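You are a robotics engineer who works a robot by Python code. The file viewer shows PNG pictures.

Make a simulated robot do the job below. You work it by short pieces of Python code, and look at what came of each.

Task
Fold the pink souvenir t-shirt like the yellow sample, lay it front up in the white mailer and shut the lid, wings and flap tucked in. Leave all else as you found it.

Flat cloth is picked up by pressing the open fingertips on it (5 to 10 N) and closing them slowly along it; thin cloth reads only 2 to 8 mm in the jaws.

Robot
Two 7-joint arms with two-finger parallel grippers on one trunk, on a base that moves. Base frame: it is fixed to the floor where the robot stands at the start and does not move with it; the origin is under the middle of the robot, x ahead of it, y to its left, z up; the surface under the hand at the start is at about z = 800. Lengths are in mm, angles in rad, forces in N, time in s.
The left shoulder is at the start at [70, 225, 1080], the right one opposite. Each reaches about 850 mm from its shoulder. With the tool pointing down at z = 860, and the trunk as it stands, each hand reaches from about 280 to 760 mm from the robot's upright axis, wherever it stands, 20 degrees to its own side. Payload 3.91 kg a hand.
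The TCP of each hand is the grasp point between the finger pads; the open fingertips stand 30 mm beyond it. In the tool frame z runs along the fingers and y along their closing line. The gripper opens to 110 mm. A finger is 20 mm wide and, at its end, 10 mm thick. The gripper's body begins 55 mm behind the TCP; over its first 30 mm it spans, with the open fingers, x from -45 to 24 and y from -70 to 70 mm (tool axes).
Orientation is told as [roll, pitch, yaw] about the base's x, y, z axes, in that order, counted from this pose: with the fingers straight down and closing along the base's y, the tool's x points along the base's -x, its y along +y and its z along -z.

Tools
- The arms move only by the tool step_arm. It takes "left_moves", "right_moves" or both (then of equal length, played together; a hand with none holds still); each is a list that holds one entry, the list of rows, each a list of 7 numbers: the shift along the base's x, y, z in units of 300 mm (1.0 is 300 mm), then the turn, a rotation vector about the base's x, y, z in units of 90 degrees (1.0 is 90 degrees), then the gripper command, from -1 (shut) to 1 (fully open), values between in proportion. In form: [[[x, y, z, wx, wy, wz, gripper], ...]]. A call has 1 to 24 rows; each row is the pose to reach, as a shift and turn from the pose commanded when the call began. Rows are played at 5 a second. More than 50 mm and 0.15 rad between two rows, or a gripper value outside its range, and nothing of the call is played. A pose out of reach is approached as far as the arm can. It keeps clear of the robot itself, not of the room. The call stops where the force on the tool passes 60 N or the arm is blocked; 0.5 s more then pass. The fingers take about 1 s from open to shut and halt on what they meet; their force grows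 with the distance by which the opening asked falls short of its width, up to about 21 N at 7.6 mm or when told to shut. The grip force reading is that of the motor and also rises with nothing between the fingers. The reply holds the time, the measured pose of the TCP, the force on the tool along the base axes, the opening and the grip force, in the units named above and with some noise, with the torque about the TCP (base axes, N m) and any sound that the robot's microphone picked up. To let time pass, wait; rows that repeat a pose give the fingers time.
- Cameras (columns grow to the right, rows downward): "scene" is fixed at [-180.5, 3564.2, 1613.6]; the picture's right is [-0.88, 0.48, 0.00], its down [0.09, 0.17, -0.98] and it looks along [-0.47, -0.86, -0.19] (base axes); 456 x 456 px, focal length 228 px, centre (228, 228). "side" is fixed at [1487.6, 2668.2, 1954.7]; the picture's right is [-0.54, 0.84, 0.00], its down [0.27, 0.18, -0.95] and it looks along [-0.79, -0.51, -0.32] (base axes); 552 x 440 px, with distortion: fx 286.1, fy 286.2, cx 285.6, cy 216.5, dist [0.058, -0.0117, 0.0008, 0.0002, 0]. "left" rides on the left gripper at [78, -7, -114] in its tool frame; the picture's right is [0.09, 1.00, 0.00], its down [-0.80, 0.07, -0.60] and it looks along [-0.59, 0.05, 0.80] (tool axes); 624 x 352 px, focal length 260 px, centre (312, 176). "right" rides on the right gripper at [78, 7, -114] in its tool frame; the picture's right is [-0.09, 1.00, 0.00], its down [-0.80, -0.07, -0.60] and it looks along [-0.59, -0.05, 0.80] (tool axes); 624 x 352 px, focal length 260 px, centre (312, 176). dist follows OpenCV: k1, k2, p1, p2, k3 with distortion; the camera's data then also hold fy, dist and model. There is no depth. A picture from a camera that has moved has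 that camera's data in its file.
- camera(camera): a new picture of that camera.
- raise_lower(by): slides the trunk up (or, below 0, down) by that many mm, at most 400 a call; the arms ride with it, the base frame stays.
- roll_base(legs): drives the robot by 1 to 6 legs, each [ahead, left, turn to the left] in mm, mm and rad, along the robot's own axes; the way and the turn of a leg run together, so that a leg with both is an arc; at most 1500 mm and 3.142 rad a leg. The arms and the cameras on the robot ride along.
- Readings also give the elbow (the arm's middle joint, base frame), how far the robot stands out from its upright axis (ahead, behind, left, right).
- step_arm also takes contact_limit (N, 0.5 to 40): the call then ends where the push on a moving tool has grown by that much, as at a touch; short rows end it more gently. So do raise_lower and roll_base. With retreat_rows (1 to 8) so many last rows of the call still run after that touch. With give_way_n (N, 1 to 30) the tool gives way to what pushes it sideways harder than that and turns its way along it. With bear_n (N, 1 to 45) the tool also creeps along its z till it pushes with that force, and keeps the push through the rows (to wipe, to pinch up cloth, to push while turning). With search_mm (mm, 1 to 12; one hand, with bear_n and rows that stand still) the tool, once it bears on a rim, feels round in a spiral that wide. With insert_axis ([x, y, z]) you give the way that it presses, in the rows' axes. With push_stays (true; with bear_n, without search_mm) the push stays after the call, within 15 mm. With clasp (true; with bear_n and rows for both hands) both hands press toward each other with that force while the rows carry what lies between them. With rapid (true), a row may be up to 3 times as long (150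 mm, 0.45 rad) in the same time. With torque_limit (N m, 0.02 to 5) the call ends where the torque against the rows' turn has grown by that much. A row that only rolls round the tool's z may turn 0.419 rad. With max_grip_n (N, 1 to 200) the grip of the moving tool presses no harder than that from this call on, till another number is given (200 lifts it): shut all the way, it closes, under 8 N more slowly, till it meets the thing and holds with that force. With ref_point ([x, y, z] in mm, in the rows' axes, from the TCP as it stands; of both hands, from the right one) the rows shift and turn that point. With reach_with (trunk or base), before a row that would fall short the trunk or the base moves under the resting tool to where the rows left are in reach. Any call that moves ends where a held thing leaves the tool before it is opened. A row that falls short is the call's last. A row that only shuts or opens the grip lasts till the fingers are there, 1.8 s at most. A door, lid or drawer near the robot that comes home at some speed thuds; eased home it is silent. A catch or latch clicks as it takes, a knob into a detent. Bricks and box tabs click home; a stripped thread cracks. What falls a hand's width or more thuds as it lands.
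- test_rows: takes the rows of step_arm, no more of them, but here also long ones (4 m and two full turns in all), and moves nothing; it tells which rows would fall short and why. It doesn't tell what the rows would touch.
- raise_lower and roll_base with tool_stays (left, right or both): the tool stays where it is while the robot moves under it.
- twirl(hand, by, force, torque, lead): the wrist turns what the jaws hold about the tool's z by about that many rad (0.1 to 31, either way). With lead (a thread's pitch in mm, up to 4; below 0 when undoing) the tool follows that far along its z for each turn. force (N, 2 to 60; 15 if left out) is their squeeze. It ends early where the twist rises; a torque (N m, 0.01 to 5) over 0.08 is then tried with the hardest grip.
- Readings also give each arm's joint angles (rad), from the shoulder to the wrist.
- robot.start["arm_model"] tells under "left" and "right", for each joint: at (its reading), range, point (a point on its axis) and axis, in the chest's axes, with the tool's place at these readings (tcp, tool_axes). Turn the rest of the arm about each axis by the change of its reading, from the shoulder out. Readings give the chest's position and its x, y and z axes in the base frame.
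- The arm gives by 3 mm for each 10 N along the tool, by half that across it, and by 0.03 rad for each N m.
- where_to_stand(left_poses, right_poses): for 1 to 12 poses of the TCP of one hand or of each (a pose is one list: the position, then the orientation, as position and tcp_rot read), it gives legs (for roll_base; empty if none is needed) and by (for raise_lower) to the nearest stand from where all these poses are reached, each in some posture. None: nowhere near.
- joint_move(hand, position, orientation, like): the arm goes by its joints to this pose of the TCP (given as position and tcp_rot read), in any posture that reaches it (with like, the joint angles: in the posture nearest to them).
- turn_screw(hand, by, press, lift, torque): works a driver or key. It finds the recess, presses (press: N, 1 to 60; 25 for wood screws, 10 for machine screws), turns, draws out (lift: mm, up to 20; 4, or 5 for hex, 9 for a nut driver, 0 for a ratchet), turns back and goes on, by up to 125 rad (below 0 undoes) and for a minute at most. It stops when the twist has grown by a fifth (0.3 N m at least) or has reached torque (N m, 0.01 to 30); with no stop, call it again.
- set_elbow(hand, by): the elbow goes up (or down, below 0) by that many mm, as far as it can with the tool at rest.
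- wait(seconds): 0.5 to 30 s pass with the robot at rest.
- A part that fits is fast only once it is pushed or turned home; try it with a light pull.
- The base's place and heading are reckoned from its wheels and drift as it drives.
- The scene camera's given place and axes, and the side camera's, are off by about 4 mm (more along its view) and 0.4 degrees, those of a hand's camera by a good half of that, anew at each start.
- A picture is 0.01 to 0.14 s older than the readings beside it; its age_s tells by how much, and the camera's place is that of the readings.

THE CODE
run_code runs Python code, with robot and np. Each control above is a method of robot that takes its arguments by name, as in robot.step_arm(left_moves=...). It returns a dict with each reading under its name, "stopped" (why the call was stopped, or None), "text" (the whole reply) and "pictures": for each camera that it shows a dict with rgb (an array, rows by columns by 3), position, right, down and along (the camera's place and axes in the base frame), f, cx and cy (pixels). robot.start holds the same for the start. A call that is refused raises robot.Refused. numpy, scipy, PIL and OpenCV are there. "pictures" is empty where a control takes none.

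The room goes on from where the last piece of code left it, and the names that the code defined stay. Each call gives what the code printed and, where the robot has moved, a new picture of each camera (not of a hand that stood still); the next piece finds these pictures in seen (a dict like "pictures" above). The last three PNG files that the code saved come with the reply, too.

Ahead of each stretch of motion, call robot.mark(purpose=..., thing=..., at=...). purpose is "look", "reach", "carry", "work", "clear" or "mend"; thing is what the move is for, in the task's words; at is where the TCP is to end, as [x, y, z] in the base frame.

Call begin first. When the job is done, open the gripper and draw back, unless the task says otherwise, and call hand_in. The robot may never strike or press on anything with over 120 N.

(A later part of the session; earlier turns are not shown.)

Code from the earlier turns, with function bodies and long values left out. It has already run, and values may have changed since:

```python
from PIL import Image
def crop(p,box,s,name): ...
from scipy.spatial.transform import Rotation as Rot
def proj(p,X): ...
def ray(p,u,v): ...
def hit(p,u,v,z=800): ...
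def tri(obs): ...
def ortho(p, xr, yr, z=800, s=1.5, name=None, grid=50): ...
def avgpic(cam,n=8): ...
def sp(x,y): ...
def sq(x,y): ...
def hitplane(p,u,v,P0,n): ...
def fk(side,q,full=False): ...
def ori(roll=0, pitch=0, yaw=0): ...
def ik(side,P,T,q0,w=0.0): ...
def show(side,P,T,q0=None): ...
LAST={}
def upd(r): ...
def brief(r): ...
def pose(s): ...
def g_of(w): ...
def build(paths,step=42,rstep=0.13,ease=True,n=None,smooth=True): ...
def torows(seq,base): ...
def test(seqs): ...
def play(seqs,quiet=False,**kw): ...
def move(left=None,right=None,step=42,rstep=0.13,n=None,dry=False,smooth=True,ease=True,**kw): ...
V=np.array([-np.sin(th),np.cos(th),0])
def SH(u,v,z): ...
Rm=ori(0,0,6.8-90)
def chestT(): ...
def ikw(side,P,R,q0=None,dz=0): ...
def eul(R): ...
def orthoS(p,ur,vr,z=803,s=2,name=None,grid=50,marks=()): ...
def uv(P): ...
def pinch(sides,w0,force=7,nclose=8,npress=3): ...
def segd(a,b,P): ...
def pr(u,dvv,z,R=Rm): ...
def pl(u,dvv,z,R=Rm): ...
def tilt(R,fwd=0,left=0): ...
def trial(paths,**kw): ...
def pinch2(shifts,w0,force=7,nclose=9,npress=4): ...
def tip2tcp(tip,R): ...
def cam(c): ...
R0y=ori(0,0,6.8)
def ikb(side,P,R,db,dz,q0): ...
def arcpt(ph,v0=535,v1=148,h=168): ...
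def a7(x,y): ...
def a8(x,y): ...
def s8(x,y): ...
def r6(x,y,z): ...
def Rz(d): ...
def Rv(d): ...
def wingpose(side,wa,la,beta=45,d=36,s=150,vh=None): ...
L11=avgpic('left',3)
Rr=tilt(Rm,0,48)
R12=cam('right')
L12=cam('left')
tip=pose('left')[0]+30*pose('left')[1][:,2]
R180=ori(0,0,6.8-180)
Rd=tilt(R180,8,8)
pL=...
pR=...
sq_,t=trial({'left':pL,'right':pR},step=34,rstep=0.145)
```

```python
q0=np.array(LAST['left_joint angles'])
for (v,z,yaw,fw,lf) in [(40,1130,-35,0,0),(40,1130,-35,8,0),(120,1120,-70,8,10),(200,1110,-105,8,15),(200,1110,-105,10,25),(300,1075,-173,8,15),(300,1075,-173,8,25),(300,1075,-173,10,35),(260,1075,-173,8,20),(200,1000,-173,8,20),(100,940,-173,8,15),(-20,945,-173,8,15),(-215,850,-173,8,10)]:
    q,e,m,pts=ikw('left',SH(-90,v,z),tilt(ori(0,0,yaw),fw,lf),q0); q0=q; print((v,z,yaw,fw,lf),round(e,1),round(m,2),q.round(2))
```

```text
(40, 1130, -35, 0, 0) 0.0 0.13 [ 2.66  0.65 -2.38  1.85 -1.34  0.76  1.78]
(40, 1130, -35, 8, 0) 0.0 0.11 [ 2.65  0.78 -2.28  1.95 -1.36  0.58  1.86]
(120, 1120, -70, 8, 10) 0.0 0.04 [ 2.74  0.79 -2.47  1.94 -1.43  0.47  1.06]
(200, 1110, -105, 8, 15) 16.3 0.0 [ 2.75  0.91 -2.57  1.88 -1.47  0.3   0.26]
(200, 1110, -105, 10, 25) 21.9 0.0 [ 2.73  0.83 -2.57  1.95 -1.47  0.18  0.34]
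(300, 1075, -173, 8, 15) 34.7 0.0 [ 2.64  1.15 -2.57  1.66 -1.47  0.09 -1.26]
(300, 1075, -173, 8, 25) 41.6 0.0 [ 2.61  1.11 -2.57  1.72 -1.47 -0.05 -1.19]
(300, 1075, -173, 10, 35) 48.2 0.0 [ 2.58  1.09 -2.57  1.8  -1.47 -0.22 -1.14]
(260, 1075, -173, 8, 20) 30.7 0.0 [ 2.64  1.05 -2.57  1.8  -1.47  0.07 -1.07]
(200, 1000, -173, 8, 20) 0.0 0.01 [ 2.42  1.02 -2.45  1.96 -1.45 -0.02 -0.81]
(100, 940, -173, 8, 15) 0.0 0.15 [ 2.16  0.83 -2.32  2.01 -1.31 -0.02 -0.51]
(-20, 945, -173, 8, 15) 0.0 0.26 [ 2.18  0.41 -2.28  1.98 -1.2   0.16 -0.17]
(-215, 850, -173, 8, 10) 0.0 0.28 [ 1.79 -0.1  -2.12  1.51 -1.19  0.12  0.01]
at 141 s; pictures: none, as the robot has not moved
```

```python
for dz in (0,60,100):
    q0=np.array(LAST['left_joint angles']); o=[]
    for (v,z,yaw,fw,lf) in [(40,1130,-35,0,-10),(130,1120,-80,0,-8),(220,1095,-125,4,-4),(290,1070,-173,8,0),(220,1025,-173,8,8),(100,960,-173,8,15),(-20,945,-173,8,15),(-215,850,-173,8,10)]:
        q,e,m,pts=ikw('left',SH(-90,v,z),tilt(ori(0,0,yaw),fw,lf),q0,dz); q0=q; o.append('%.0f/%.2f'%(e,m))
    print(dz,o)
    for side in ('left','right'):
      for beta in (45,65):
        q=np.array([1.8,0.7,-2.0,1.5,-0.8,0.1,-2.0]); o=[]
        for wa,la in [(0,0),(50,0),(100,0),(95,20),(92,35),(92,45)]:
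            P,R=wingpose(side,wa,la,beta,vh=-8 if side=='left' else -274); q,e,m,pts=ikw(side,P,R,q,dz); o.append('%.0f/%.2f'%(e,m))
        print('   ',side,beta,o,q.round(2))
```

```text
0 ['0/0.12', '0/0.02', '17/0.00', '24/0.00', '0/0.00', '0/0.14', '0/0.26', '0/0.28']
    left 45 ['0/0.54', '0/0.49', '0/0.25', '0/0.10', '0/0.15', '1/0.00'] [ 1.71  0.53 -2.57  2.28 -0.85 -2.01  0.15]
    left 65 ['0/0.67', '0/0.41', '0/0.26', '0/0.21', '19/0.00', '57/0.00'] [ 1.73  0.47 -2.57  2.2  -0.76 -2.01  0.1 ]
    right 45 ['0/0.61', '0/0.48', '0/0.28', '0/0.12', '33/0.00', '70/0.00'] [ 2.11 -0.4  -2.56  2.2  -1.47 -0.95  1.33]
    right 65 ['0/0.81', '0/0.38', '0/0.38', '0/0.18', '12/0.00', '49/0.00'] [ 1.72  0.13 -2.57  2.09 -0.32 -2.01 -0.27]
60 ['0/0.15', '0/0.04', '0/0.00', '0/0.00', '0/0.01', '0/0.18', '0/0.27', '0/0.25']
    left 45 ['0/0.54', '0/0.53', '0/0.28', '0/0.01', '0/0.09', '9/0.00'] [ 1.54  0.45 -2.57  2.1  -0.88 -2.01  0.24]
    left 65 ['0/0.65', '0/0.49', '0/0.33', '0/0.11', '0/0.19', '0/0.26'] [-0.31  0.5  -0.75  1.8   1.03  0.43 -2.74]
    right 45 ['0/0.66', '0/0.52', '0/0.27', '0/0.04', '41/0.00', '77/0.00'] [ 1.93 -0.4  -2.57  2.06 -1.47 -0.92  1.25]
    right 65 ['0/0.76', '0/0.45', '0/0.45', '0/0.15', '17/0.00', '53/0.00'] [ 1.52  0.09 -2.57  1.89 -0.42 -2.01 -0.16]
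100 ['0/0.18', '0/0.06', '0/0.00', '0/0.00', '0/0.07', '0/0.20', '0/0.27', '0/0.23']
    left 45 ['0/0.51', '0/0.57', '0/0.23', '3/0.00', '0/0.04', '11/0.00'] [ 1.43  0.39 -2.57  1.96 -0.91 -2.01  0.31]
    left 65 ['0/0.61', '0/0.56', '0/0.44', '0/0.19', '0/0.26', '0/0.33'] [-0.29  0.42 -0.73  1.64  1.03  0.53 -2.67]
    right 45 ['0/0.69', '0/0.57', '0/0.46', '0/0.45', '0/0.16', '0/0.00'] [ 1.38  0.15 -2.5   1.87 -0.54 -2.01 -0.1 ]
    right 65 ['0/0.73', '0/0.52', '0/0.50', '0/0.15', '18/0.00', '54/0.00'] [ 1.38  0.05 -2.57  1.73 -0.49 -2.01 -0.07]
at 141 s; pictures: none, as the robot has not moved
```

```python
for dvb,dz in ((60,60),(100,0),(100,50),(130,0),(130,50)):
    db=dvb*V
    q0=np.array(LAST['left_joint angles']); o=[]
    for (v,z,yaw,fw,lf) in [(40,1130,-35,0,-10),(130,1120,-80,0,-8),(240,1095,-125,4,-4),(330,1070,-173,8,0),(260,1030,-173,8,5),(100,945,-173,8,15),(-20,945,-173,8,15),(-215,850,-173,8,10)]:
        q,e,m,pts=ikb('left',SH(-88,v,z),tilt(ori(0,0,yaw),fw,lf),db,dz,q0); q0=q; o.append('%.0f/%.2f'%(e,m))
    print(dvb,dz,o)
    for side in ('left','right'):
      for beta in (45,):
        q=np.array([1.8,0.7,-2.0,1.5,-0.8,0.1,-2.0]); o=[]
        for wa,la in [(0,0),(50,0),(100,0),(95,20),(92,35),(92,45)]:
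            P,R=wingpose(side,wa,la,beta,vh=-8 if side=='left' else -274); R=Rv(la*0.7)@R; q,e,m,pts=ikb(side,P,R,db,dz,q); o.append('%.0f/%.2f'%(e,m))
        print('   ',side,beta,o,q.round(2))
```

```text
60 60 ['0/0.23', '0/0.12', '0/0.00', '0/0.00', '0/0.02', '0/0.23', '0/0.29', '0/0.13']
    left 45 ['0/0.64', '0/0.51', '0/0.27', '0/0.23', '0/0.25', '0/0.25'] [ 1.47  0.69 -2.08  2.26 -0.91 -1.43 -0.25]
    right 45 ['0/0.63', '0/0.52', '0/0.26', '0/0.23', '0/0.21', '0/0.24'] [ 1.6   0.65 -2.21  2.27 -0.92 -1.39 -0.14]
100 0 ['0/0.24', '0/0.14', '0/0.00', '5/0.00', '0/0.01', '0/0.25', '0/0.30', '0/0.00']
    left 45 ['0/0.61', '0/0.47', '0/0.28', '0/0.26', '0/0.20', '0/0.10'] [ 2.14 -0.19 -2.38  2.3  -1.36 -0.78  1.05]
    right 45 ['0/0.55', '0/0.49', '0/0.26', '0/0.18', '0/0.08', '0/0.06'] [ 1.91  0.87 -2.34  2.45 -0.8  -1.24 -0.3 ]
100 50 ['0/0.27', '0/0.17', '0/0.03', '0/0.00', '0/0.05', '0/0.26', '0/0.30', '0/0.00']
    left 45 ['0/0.65', '0/0.50', '0/0.28', '0/0.24', '0/0.15', '0/0.03'] [ 1.93 -0.23 -2.47  2.17 -1.43 -0.89  1.11]
    right 45 ['0/0.56', '0/0.52', '0/0.27', '0/0.24', '0/0.15', '0/0.19'] [ 0.57  1.04 -1.58  2.32  1.08 -1.04 -2.55]
130 0 ['0/0.27', '0/0.18', '0/0.04', '0/0.00', '0/0.05', '0/0.27', '0/0.30', '10/0.00']
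    left 45 ['0/0.62', '0/0.49', '0/0.28', '0/0.26', '0/0.19', '0/0.09'] [ 2.13 -0.26 -2.33  2.23 -1.38 -0.7   1.05]
    right 45 ['0/0.49', '0/0.52', '0/0.25', '0/0.16', '0/0.04', '0/0.04'] [ 0.58  1.32 -1.38  2.48  0.59 -1.09 -2.13]
130 50 ['0/0.29', '0/0.21', '0/0.07', '0/0.00', '0/0.09', '0/0.27', '0/0.29', '10/0.00']
    left 45 ['0/0.66', '0/0.52', '0/0.27', '0/0.23', '0/0.13', '0/0.02'] [ 1.93 -0.29 -2.41  2.11 -1.44 -0.82  1.09]
    right 45 ['0/0.50', '0/0.55', '0/0.29', '0/0.21', '0/0.13', '0/0.16'] [ 0.49  1.2  -1.46  2.35  0.84 -0.98 -2.34]
at 141 s; pictures: none, as the robot has not moved
```

```python
robot.mark(purpose='mend',thing='pink souvenir t-shirt',at=SH(-86,310,1075).round().tolist())
r=upd(robot.raise_lower(by=60,tool_stays='both'))
r=upd(robot.roll_base(legs=[[0,55,0]],tool_stays='right')); brief(r); print(uv(r['left_position']),uv(r['right_position']))
pR=[(SH(-50,-385,1045),None,None),(SH(-50,-400,1045),None,None),(SH(-50,-415,1045),None,None),(SH(-50,-430,1045),tilt(Rm,0,52),None)]
for vend,lf in ((320,-8),(310,-15),(290,-15),(270,-20)):
    pL=[(SH(-100,-60,1128),tilt(R0y,0,-20),-1),(SH(-105,70,1130),tilt(ori(0,0,-40),0,-12),-1),(SH(-100,200,1105),tilt(ori(0,0,-105),3,-12),-1),(SH(-84,vend,1072),tilt(R180,6,lf),-1)]
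    sq_,t=trial({'left':pL,'right':pR},step=34,rstep=0.145); print(vend,lf,t[:200],len(sq_['left']))
    if 'short' not in t: break
if 'short' not in t:
    r=play(sq_)
    crop(avgpic('side',12),(100,215,160,275),16,'a.png'); crop(avgpic('scene',12),(35,205,85,260),18,'b.png')
```

```text
t 144.7 stopped None
left [ 369.1   -7.6 1110.5] [-39.8   0.    6.6] F [-0.3, -0.5, -1.5] w 7.7 g 10.4 q [ 1.9   0.8  -1.76  1.96 -0.82  0.44  2.96] el [ 148.  383. 1322.]
right [ 435.3 -250.8 1044.5] [ -0.3  48.1 -83.3] F [-0.3, -0.3, -0.8] w 40.3 g 0.0 q [ 2.02  1.16 -2.2   1.7  -0.78  0.84 -2.37] el [ 168. -540. 1301.]
base [-84.9, -72.8, 0.112] chest [-79.3, -73.2, 1252.3]
[ -87.4 -126.1 1110.5] [ -50.5 -375.5 1044.5]
320 -8 left hand would fall short: row 24 (row 24: joint 3, 5 at its end (1 is at the shoulder); short by 6.0 mm and 5.637 rad; another posture of the arm reaches the last pose; with reach_with the robot loo 26
310 -15 left hand would fall short: row 24 (row 24: joint 3, 5 at its end (1 is at the shoulder); short by 6.0 mm and 5.288 rad; another posture of the arm reaches the last pose; with reach_with the robot loo 26
290 -15 left hand would fall short: row 24 (row 24: joint 3, 5 at its end (1 is at the shoulder); short by 5.0 mm and 4.939 rad; another posture of the arm reaches the last pose; with reach_with the robot loo 26
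270 -20 left hand would fall short: row 24 (row 24: joint 7 at its end (1 is at the shoulder); short by 1.0 mm and 1.92 rad; another posture of the arm reaches the last pose; with reach_with the robot looks f 26
at 146 s; pictures: scene, left, side
```

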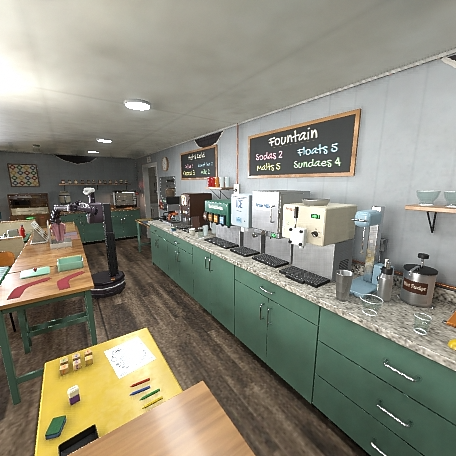

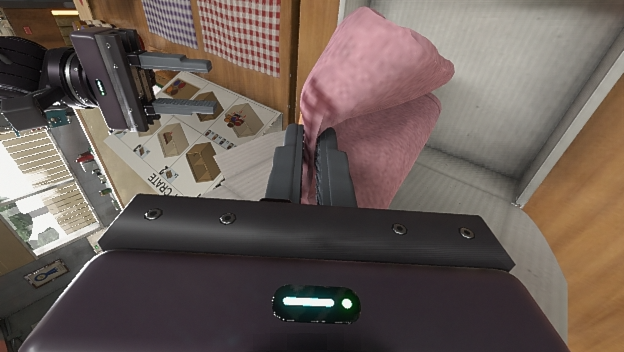

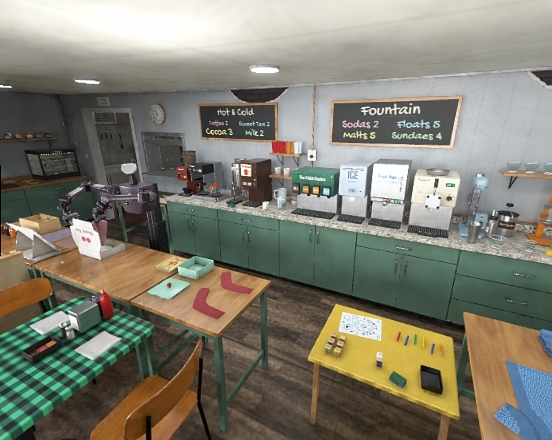

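```python
def torows(seq,base):
    p0,R0_=base; out=[]; prev=np.zeros(3)
    for P,R,g in seq:
        w=Rot.from_matrix(R@R0_.T).as_rotvec(); a=np.linalg.norm(w)
        if a>1e-6:
            w2=w*(1-2*np.pi/a)
            if np.linalg.norm(w2-prev)<np.linalg.norm(w-prev): w=w2
        prev=w; out.append([*map(float,(P-p0)/300),*map(float,w/(np.pi/2)),float(np.clip(g,-1,1))])
    return out
for vend,lf in ((325,-8),(310,-12),(290,-15),(270,-20)):
    pL=[(SH(-100,-60,1128),tilt(R0y,0,-20),-1),(SH(-105,70,1130),tilt(ori(0,0,-40),0,-12),-1),(SH(-100,200,1105),tilt(ori(0,0,-105),3,-12),-1),(SH(-84,vend,1072),tilt(R180,6,lf),-1)]
    sq_,t=trial({'left':pL,'right':pR},step=34,rstep=0.145); print(vend,lf,t[:200],len(sq_['left']))
    if 'short' not in t: break
if 'short' not in t:
    r=play(sq_)
    crop(avgpic('side',12),(100,215,160,275),16,'a.png'); crop(avgpic('scene',12),(35,205,85,260),18,'b.png')
```

```text
325 -8 every row is in reach 26
t 154.8 stopped None
left [ 321.5  439.8 1071.2] [   8.     5.7 -172.2] F [-0.6, 0.8, -0.6] w 6.8 g 7.1 q [ 2.55  1.26 -2.52  1.59 -1.44  0.36 -1.32] el [  -4.  448. 1326.]
right [ 444.  -305.3 1044.5] [  0.   51.9 -83. ] F [0.3, 0.4, -0.4] w 40.3 g 0.0 q [ 2.    1.2  -2.2   1.54 -0.89  0.99 -2.57] el [ 160. -545. 1290.]
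base [-84.9, -72.8, 0.112] chest [-80.0, -71.4, 1250.1]
at 156 s; pictures: scene, right, left, side, a.png, b.png
```

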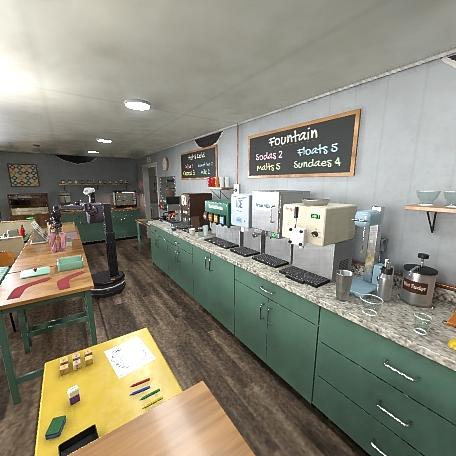

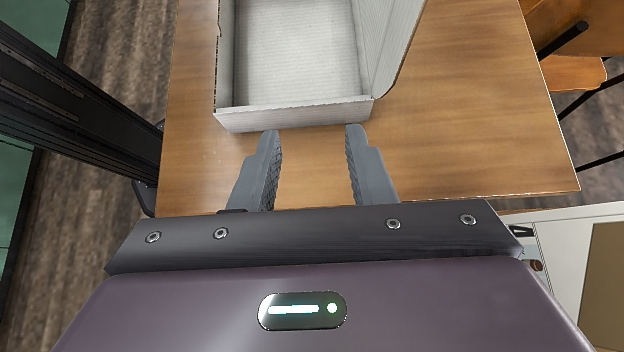

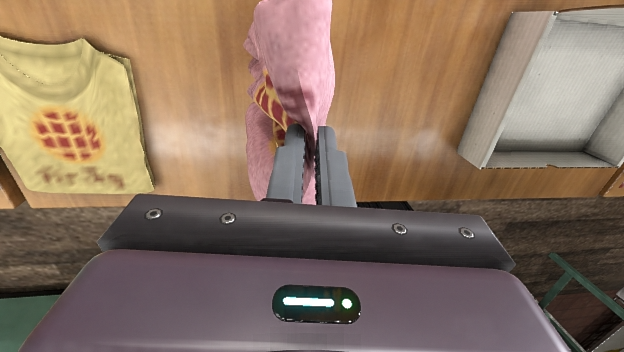

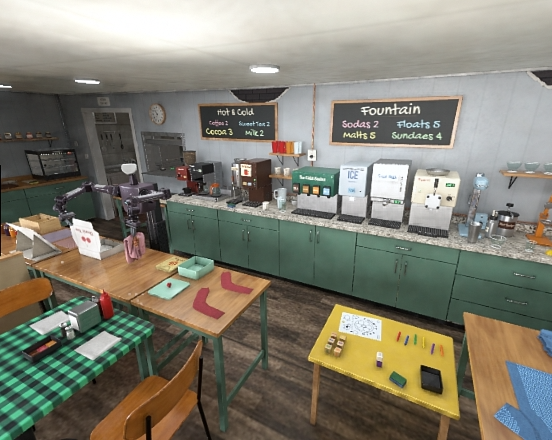

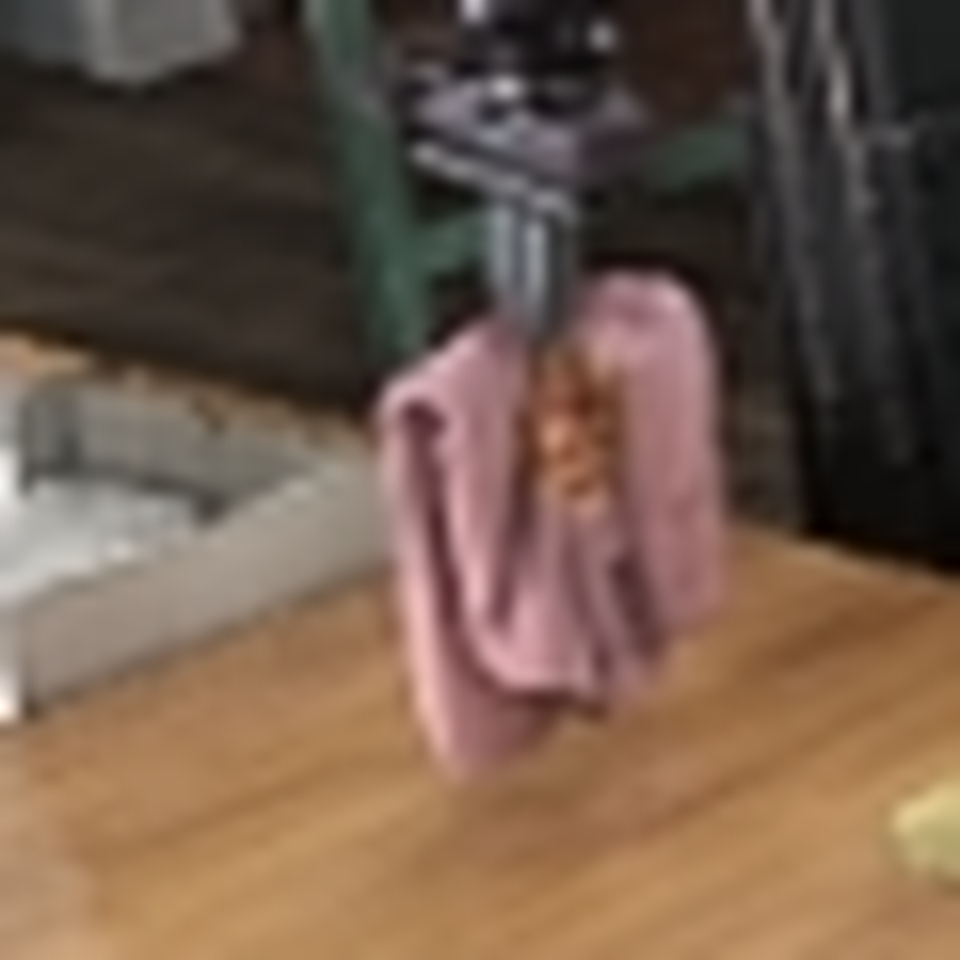

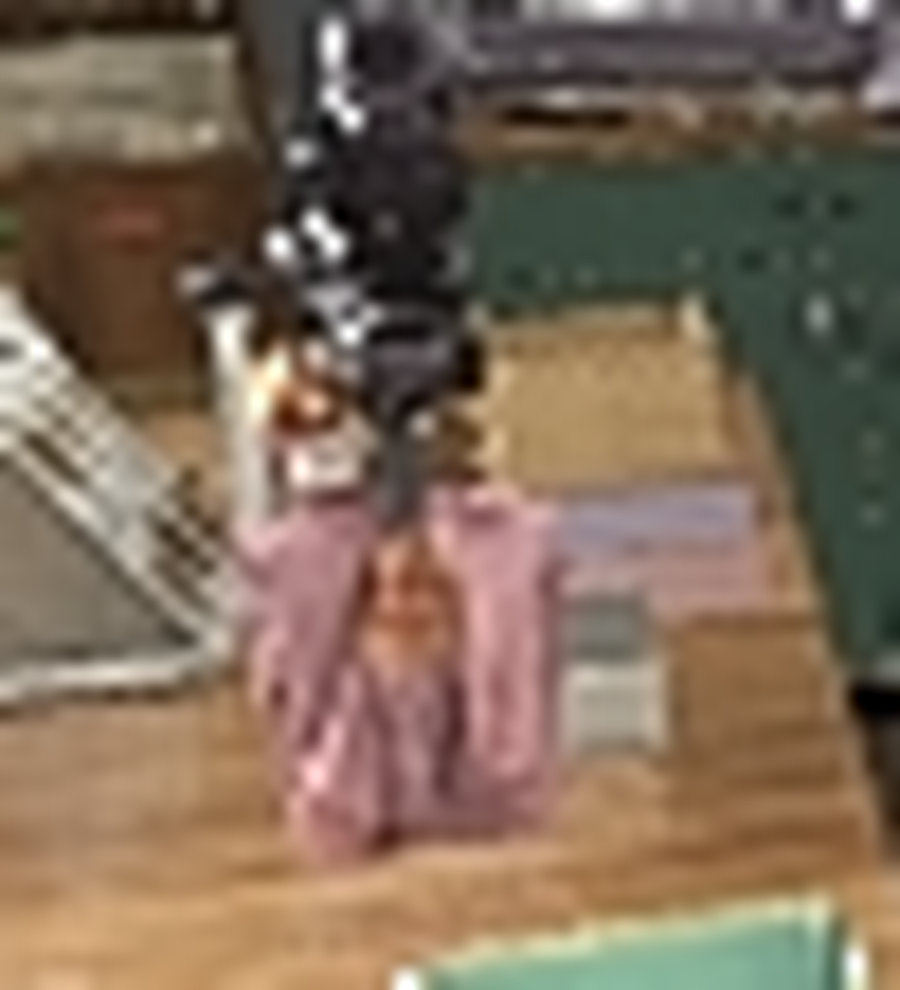

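```python
Ls=cam('left'); orthoS(Ls,(-330,0),(450,750),z=815,s=2.2,name='c.png')
def lt(v,z,lf,u=-83,fw=8,g=-1):
    R=tilt(R180,fw,lf); return (tip2tcp(SH(u,v,z),R),R,g)
pL=[lt(295,1015,-4),lt(235,990,3),lt(165,945,12),lt(110,895,20),lt(75,870,22)]
sq_,t=trial({'left':pL},step=20); print(t,len(sq_['left']))
if 'short' not in t:
    robot.mark(purpose='carry',thing='pink souvenir t-shirt',at=lt(-215,820,10)[0].round().tolist())
    r=play(sq_)
    crop(avgpic('side',12),(90,225,160,275),16,'a.png'); crop(avgpic('scene',12),(35,215,85,260),18,'b.png')
```

```text
every row is in reach 17
t 160.9 stopped None
left [344.8 185.2 899.3] [ -22.3    7.7 -176.4] F [0.0, 0.5, -0.5] w 6.8 g 7.9 q [ 1.85  0.4  -2.3   1.85 -1.26 -0.13 -0.2 ] el [ 222.  293. 1316.]
right [ 442.9 -305.9 1045.3] [  0.   51.9 -83. ] F [1.2, 0.0, 0.7] w 40.3 g 0.1 q [ 2.    1.2  -2.2   1.55 -0.89  0.99 -2.57] el [ 156. -548. 1292.]
base [-84.9, -72.8, 0.112] chest [-79.9, -73.3, 1251.1]
at 161 s; pictures: scene, left, side, c.png, a.png, b.png
```

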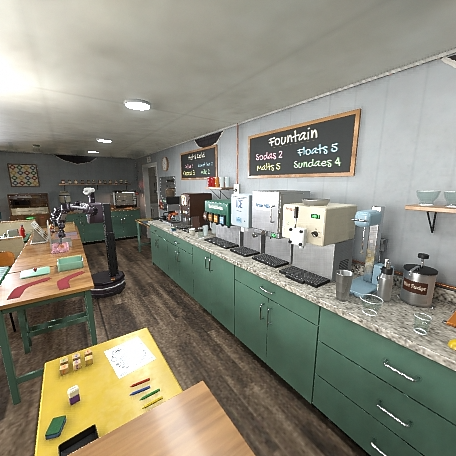

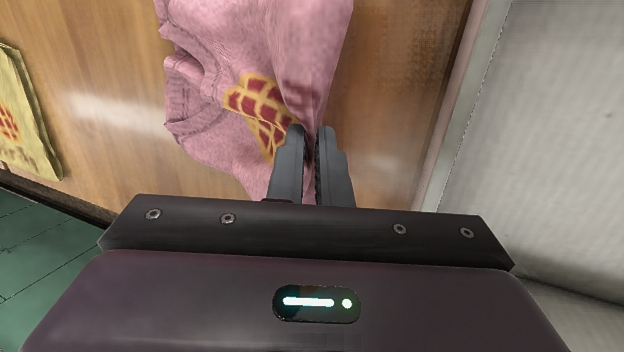

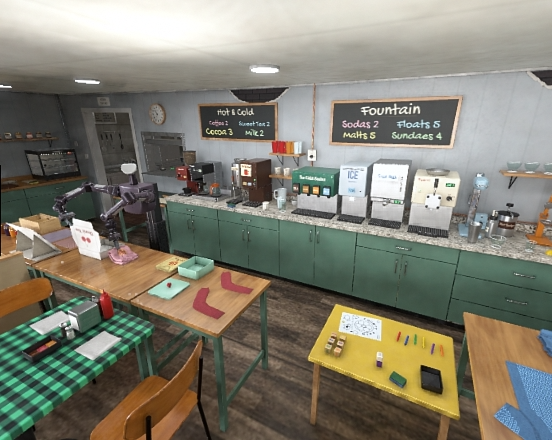

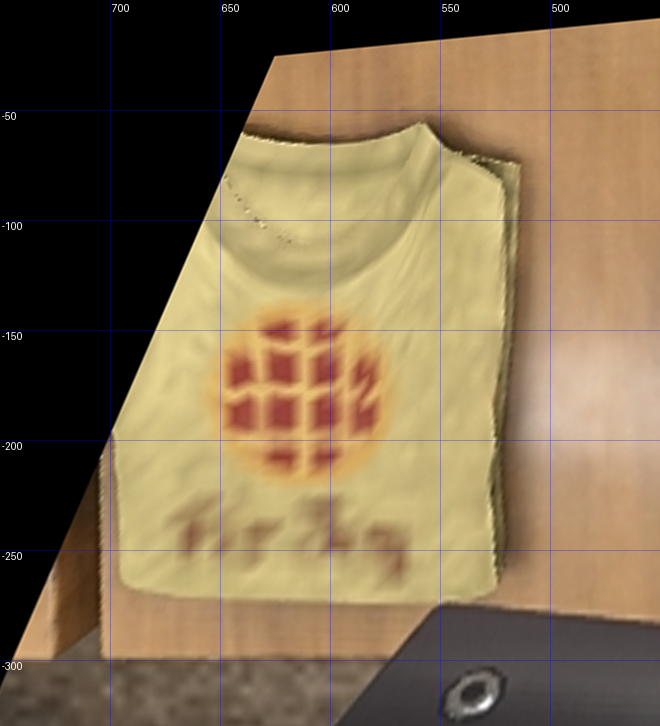

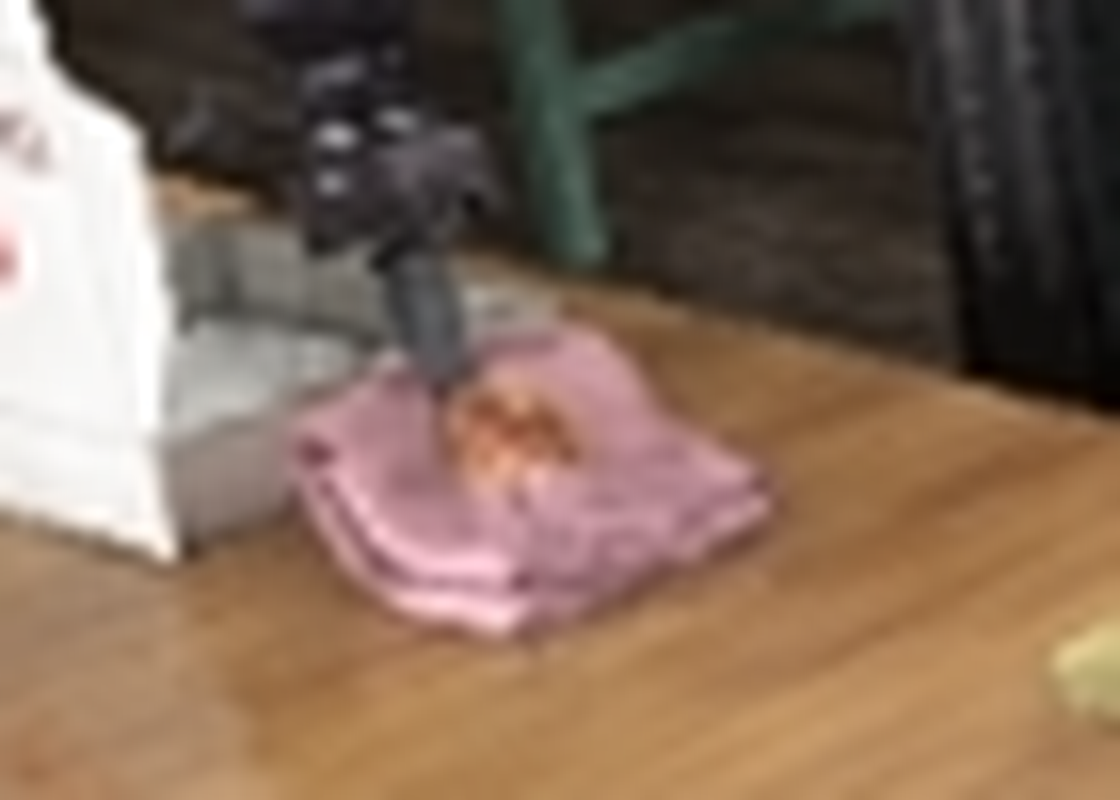

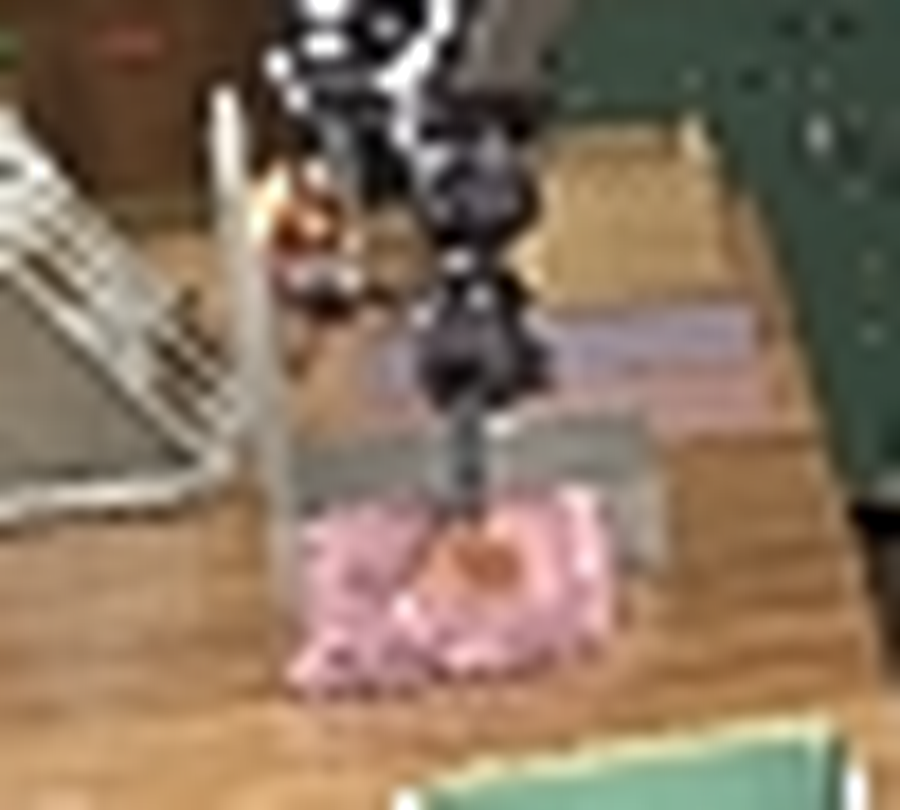

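```python
Rb=cam('right')
pL=[lt(40,905,22,-85),lt(-20,932,22,-86),lt(-90,925,22,-86)]
sq_,t=trial({'left':pL},step=18); print(t,len(sq_['left']))
if 'short' not in t:
    r=play(sq_)
    Ra=cam('right'); I=Image.new('RGB',(1200,500)); 
    I.paste(Image.fromarray(Rb['rgb']).crop((180,0,420,200)).resize((600,500),Image.LANCZOS),(0,0)); I.paste(Image.fromarray(Ra['rgb']).crop((180,0,420,200)).resize((600,500),Image.LANCZOS),(600,0)); I.save('c.png')
    crop(avgpic('side',12),(80,215,150,270),16,'a.png'); crop(avgpic('scene',12),(35,215,85,260),18,'b.png')
```

```text
every row is in reach 12
t 163.9 stopped None
left [362.9  15.9 951.2] [ -22.6    7.2 -176.4] F [0.1, 0.4, 0.3] w 6.7 g 7.6 q [ 1.96 -0.13 -2.2   1.6  -1.3   0.26  0.01] el [ 240.  138. 1353.]
right [ 442.8 -305.8 1045.4] [  0.   51.9 -82.9] F [0.9, -0.5, 0.9] w 40.3 g 0.0 q [ 2.    1.2  -2.2   1.55 -0.89  0.98 -2.56] el [ 156. -548. 1292.]
base [-84.9, -72.8, 0.112] chest [-78.5, -74.7, 1251.3]
at 164 s; pictures: scene, left, side, c.png, a.png, b.png
```

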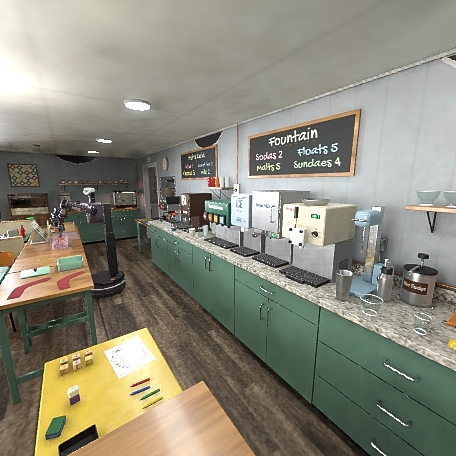

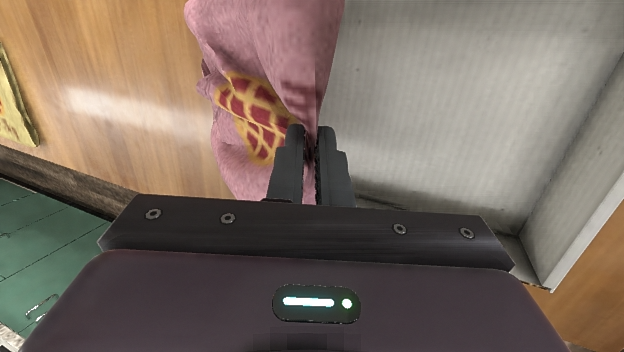

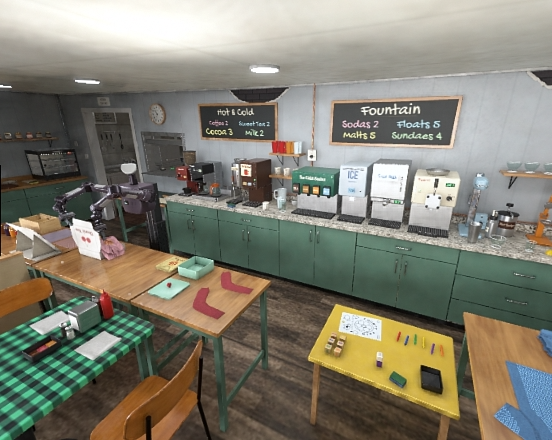

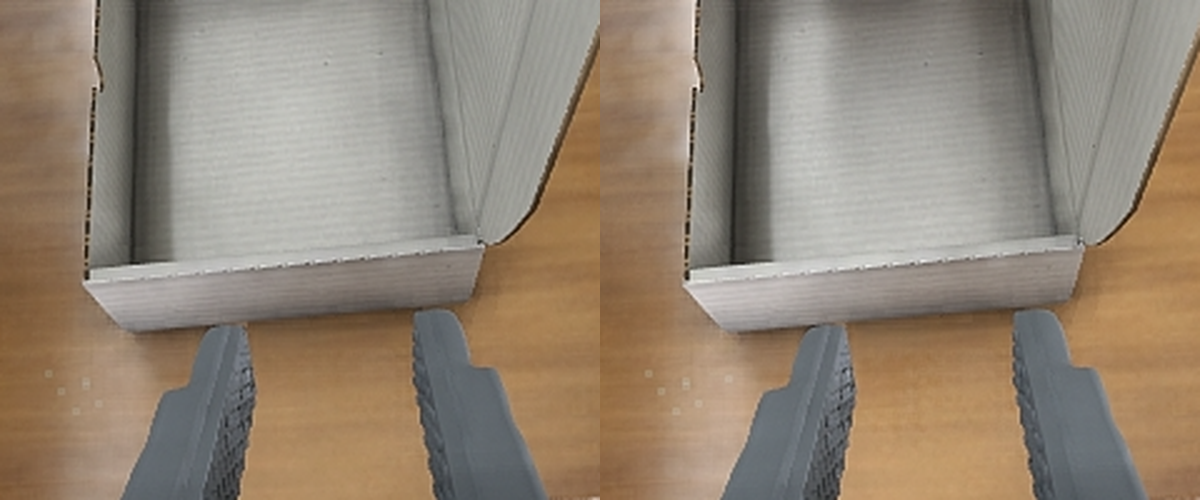

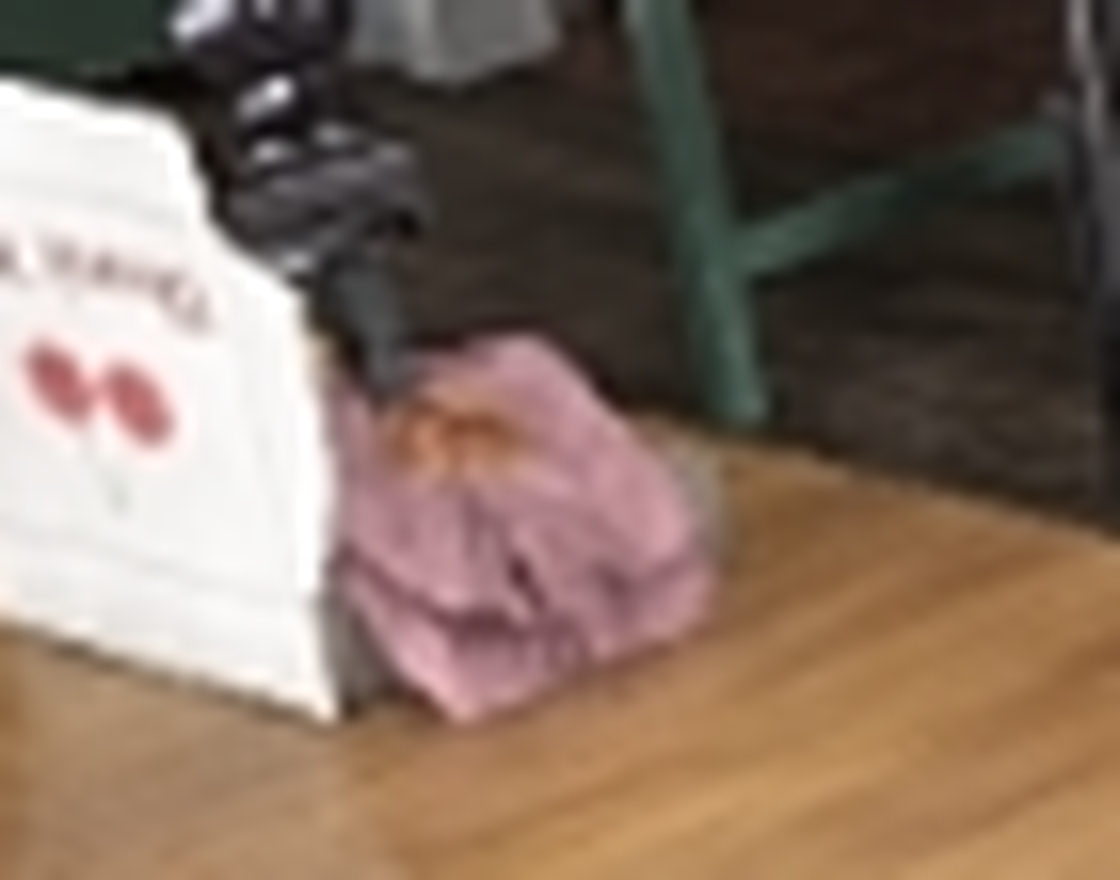

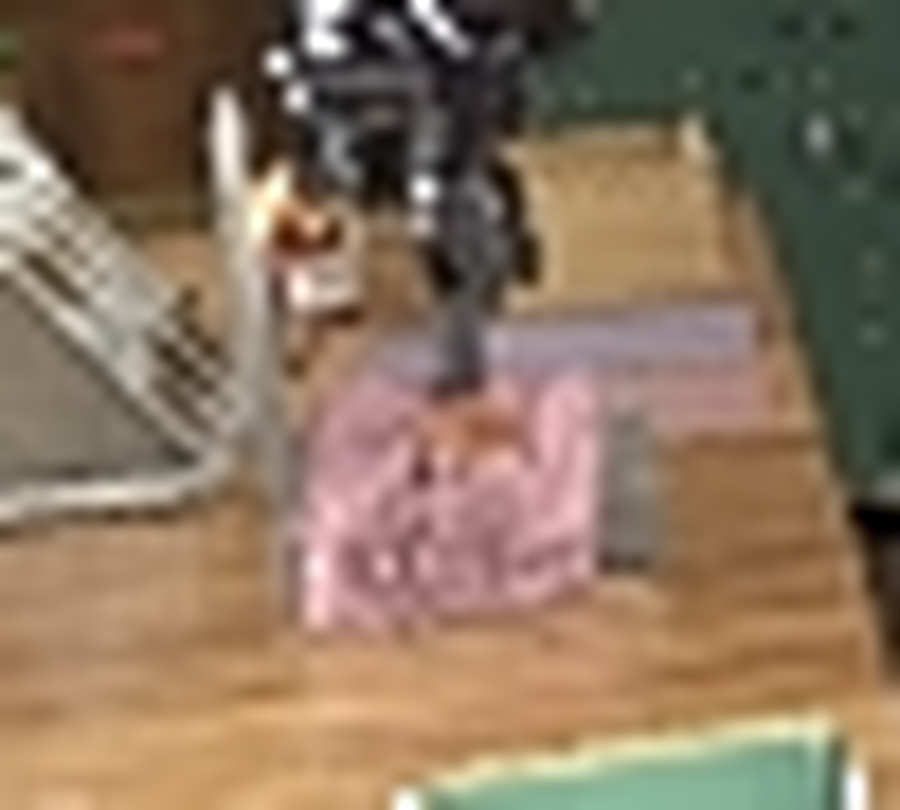

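```python
pL=[lt(-135,885,22,-85),lt(-180,848,19,-84),lt(-208,832,16,-84),lt(-226,822,14,-84)]
sq_,t=trial({'left':pL},step=15); print(t,len(sq_['left']))
if 'short' not in t:
    r=play(sq_)
    La=cam('left'); crop(La,(0,0,624,230),2.2,'c.png')
    crop(avgpic('side',12),(80,215,150,270),16,'a.png'); crop(cam('right'),(150,0,470,200),3,'b.png')
```

```text
left hand would fall short: row 11 (row 11: the arm would meet the robot's body; short by 6.0 mm and 0.017 rad; another posture of the arm reaches the last pose; with reach_with the robot looks for a place from which the rows are in reach) 13
at 164 s; pictures: scene, side
```

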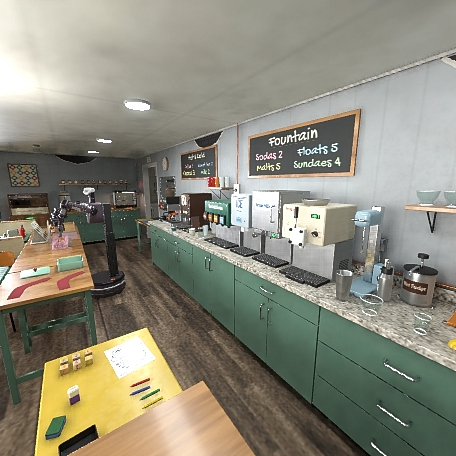

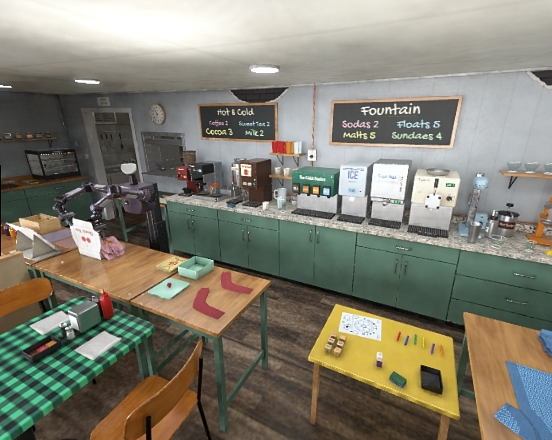

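```python
for l1,l2,l3 in ((15,11,8),(12,7,4),(8,3,0)):
    pL=[lt(-135,885,(22+l1)/2,-85),lt(-180,848,l1,-84),lt(-208,832,l2,-84),lt(-226,822,l3,-84)]
    sq_,t=trial({'left':pL},step=15); print(t,len(sq_['left']))
    if 'short' not in t: break
if 'short' not in t:
    r=play(sq_)
    La=cam('left'); crop(La,(0,0,624,230),2.2,'c.png')
    crop(avgpic('side',12),(80,215,150,270),16,'a.png'); crop(cam('right'),(150,0,470,200),3,'b.png')
```

```text
every row is in reach 12
t 167.3 stopped None
left [ 382.7 -110.5  850.6] [  -7.8    7.7 -174.1] F [-0.2, 1.1, 0.7] w 6.7 g 7.9 q [ 1.57 -0.3  -2.12  1.16 -1.18  0.06 -0.08] el [ 252.   90. 1242.]
right [ 442.6 -306.1 1045. ] [  0.   51.9 -83. ] F [0.7, 0.4, 0.0] w 40.3 g 0.0 q [ 1.98  1.2  -2.2   1.55 -0.88  0.98 -2.56] el [ 161. -544. 1296.]
base [-84.9, -72.8, 0.112] chest [-78.2, -75.0, 1256.3]
at 167 s; pictures: scene, left, side, c.png, a.png, b.png
```

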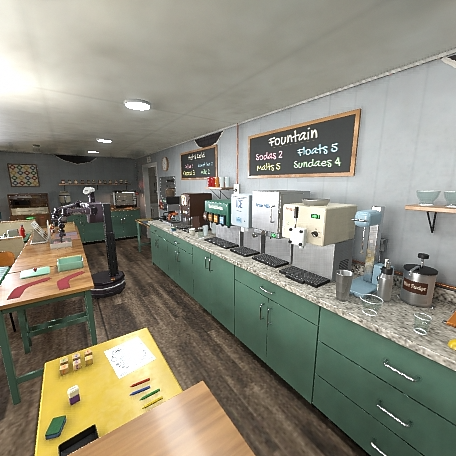

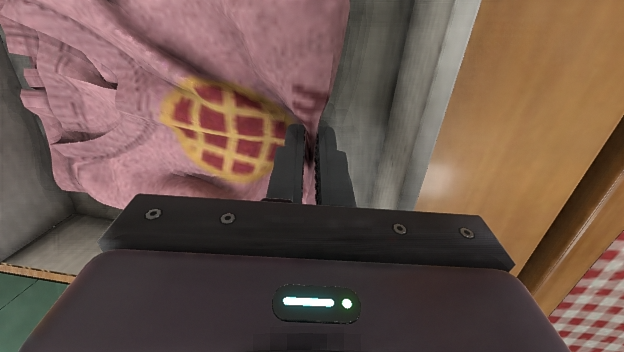

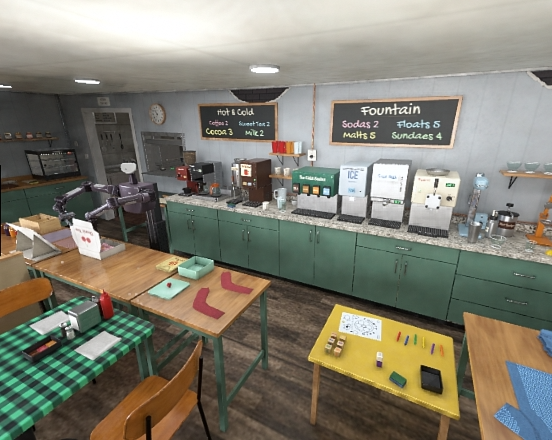

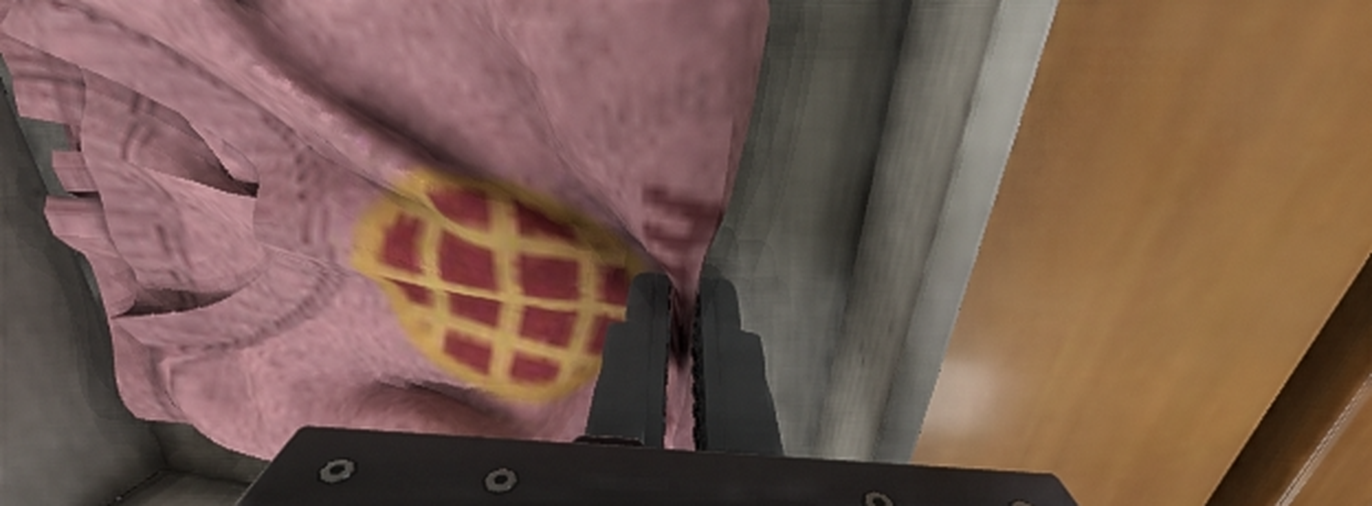

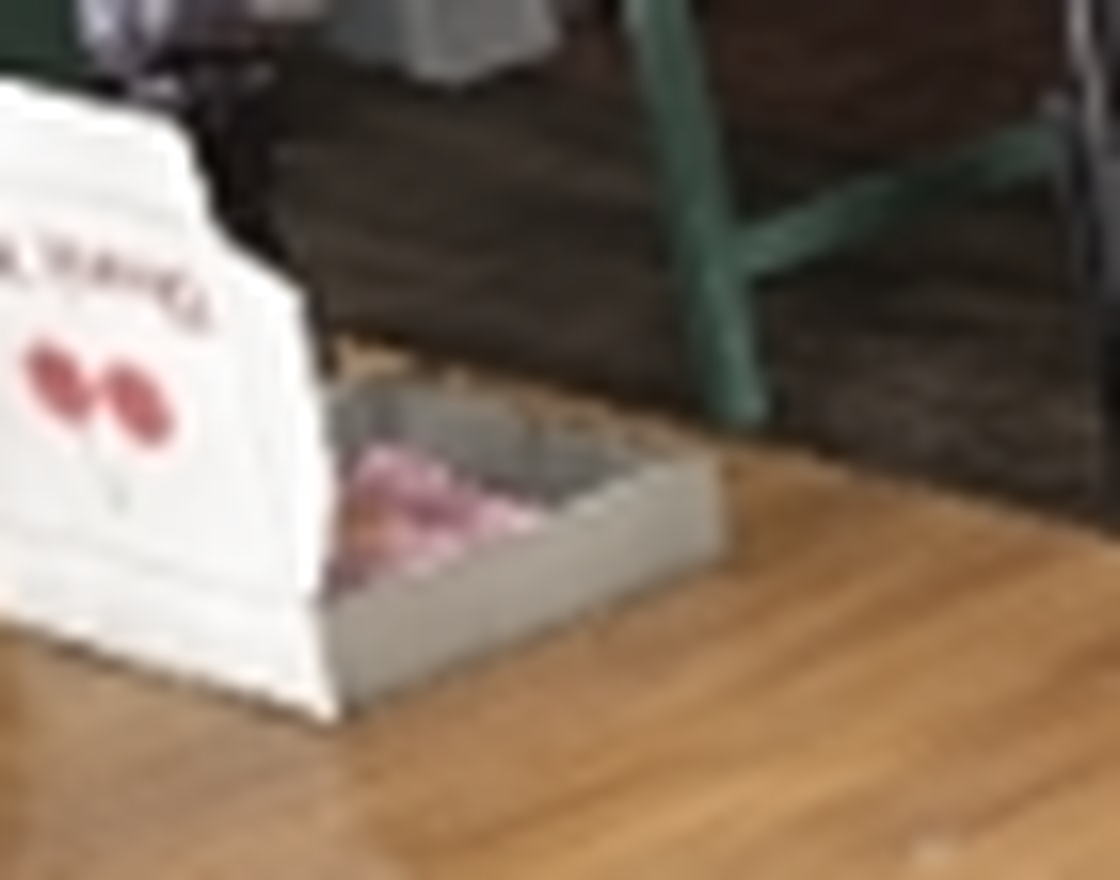

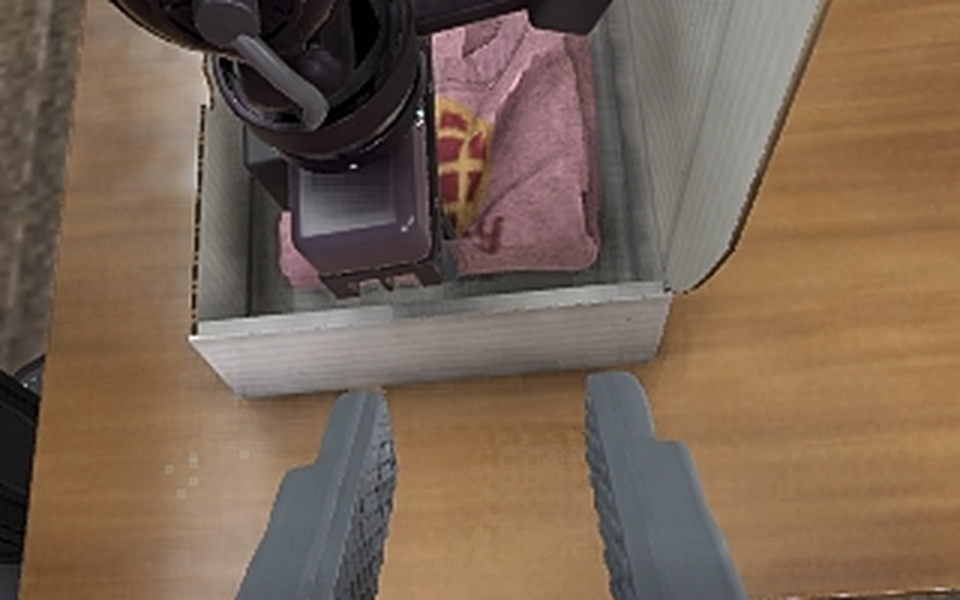

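```python
robot.mark(purpose='clear',thing='pink souvenir t-shirt',at=SH(-88,-150,990).round().tolist())
r=move([lt(-227,823,6,-84,g=g_of(20)),lt(-229,825,5,-84,g=g_of(20))],n=3,ease=False,quiet=True); print(r['left_width'])
R270=ori(0,0,6.8-270)
pL=[lt(-246,828,0,-84,g=g_of(20)),lt(-244,880,0,-84,g=g_of(20)),(SH(-92,-205,960),tilt(ori(0,0,-205),6,0),g_of(60)),(SH(-88,-140,1000),tilt(R270,0,-8),1.0)]
sq_,t=trial({'left':pL},step=25); print(t,len(sq_['left']))
if 'short' not in t and r['left_width']>14:
    r=play(sq_)
    La=avgpic('left',3); orthoS(La,(-230,60),(-320,40),z=825,s=3,name='a.png')
    crop(cam('right'),(150,0,470,200),3,'b.png')
```

```text
19.8
every row is in reach 16
t 172.7 stopped None
left [ 370.3  -21.9 1001.1] [ 0.3  7.7 96.7] F [0.1, -0.6, 0.5] w 109.6 g 0.0 q [ 2.06  0.22 -2.14  1.76 -0.9   0.39 -1.58] el [ 216.  238. 1382.]
right [ 442.6 -306.4 1045.2] [  0.   51.9 -83. ] F [0.3, 0.7, -0.2] w 40.3 g 0.0 q [ 1.99  1.2  -2.2   1.55 -0.88  0.98 -2.57] el [ 156. -548. 1297.]
base [-84.9, -72.8, 0.112] chest [-78.8, -74.6, 1254.8]
at 173 s; pictures: scene, left, side, a.png, b.png
```

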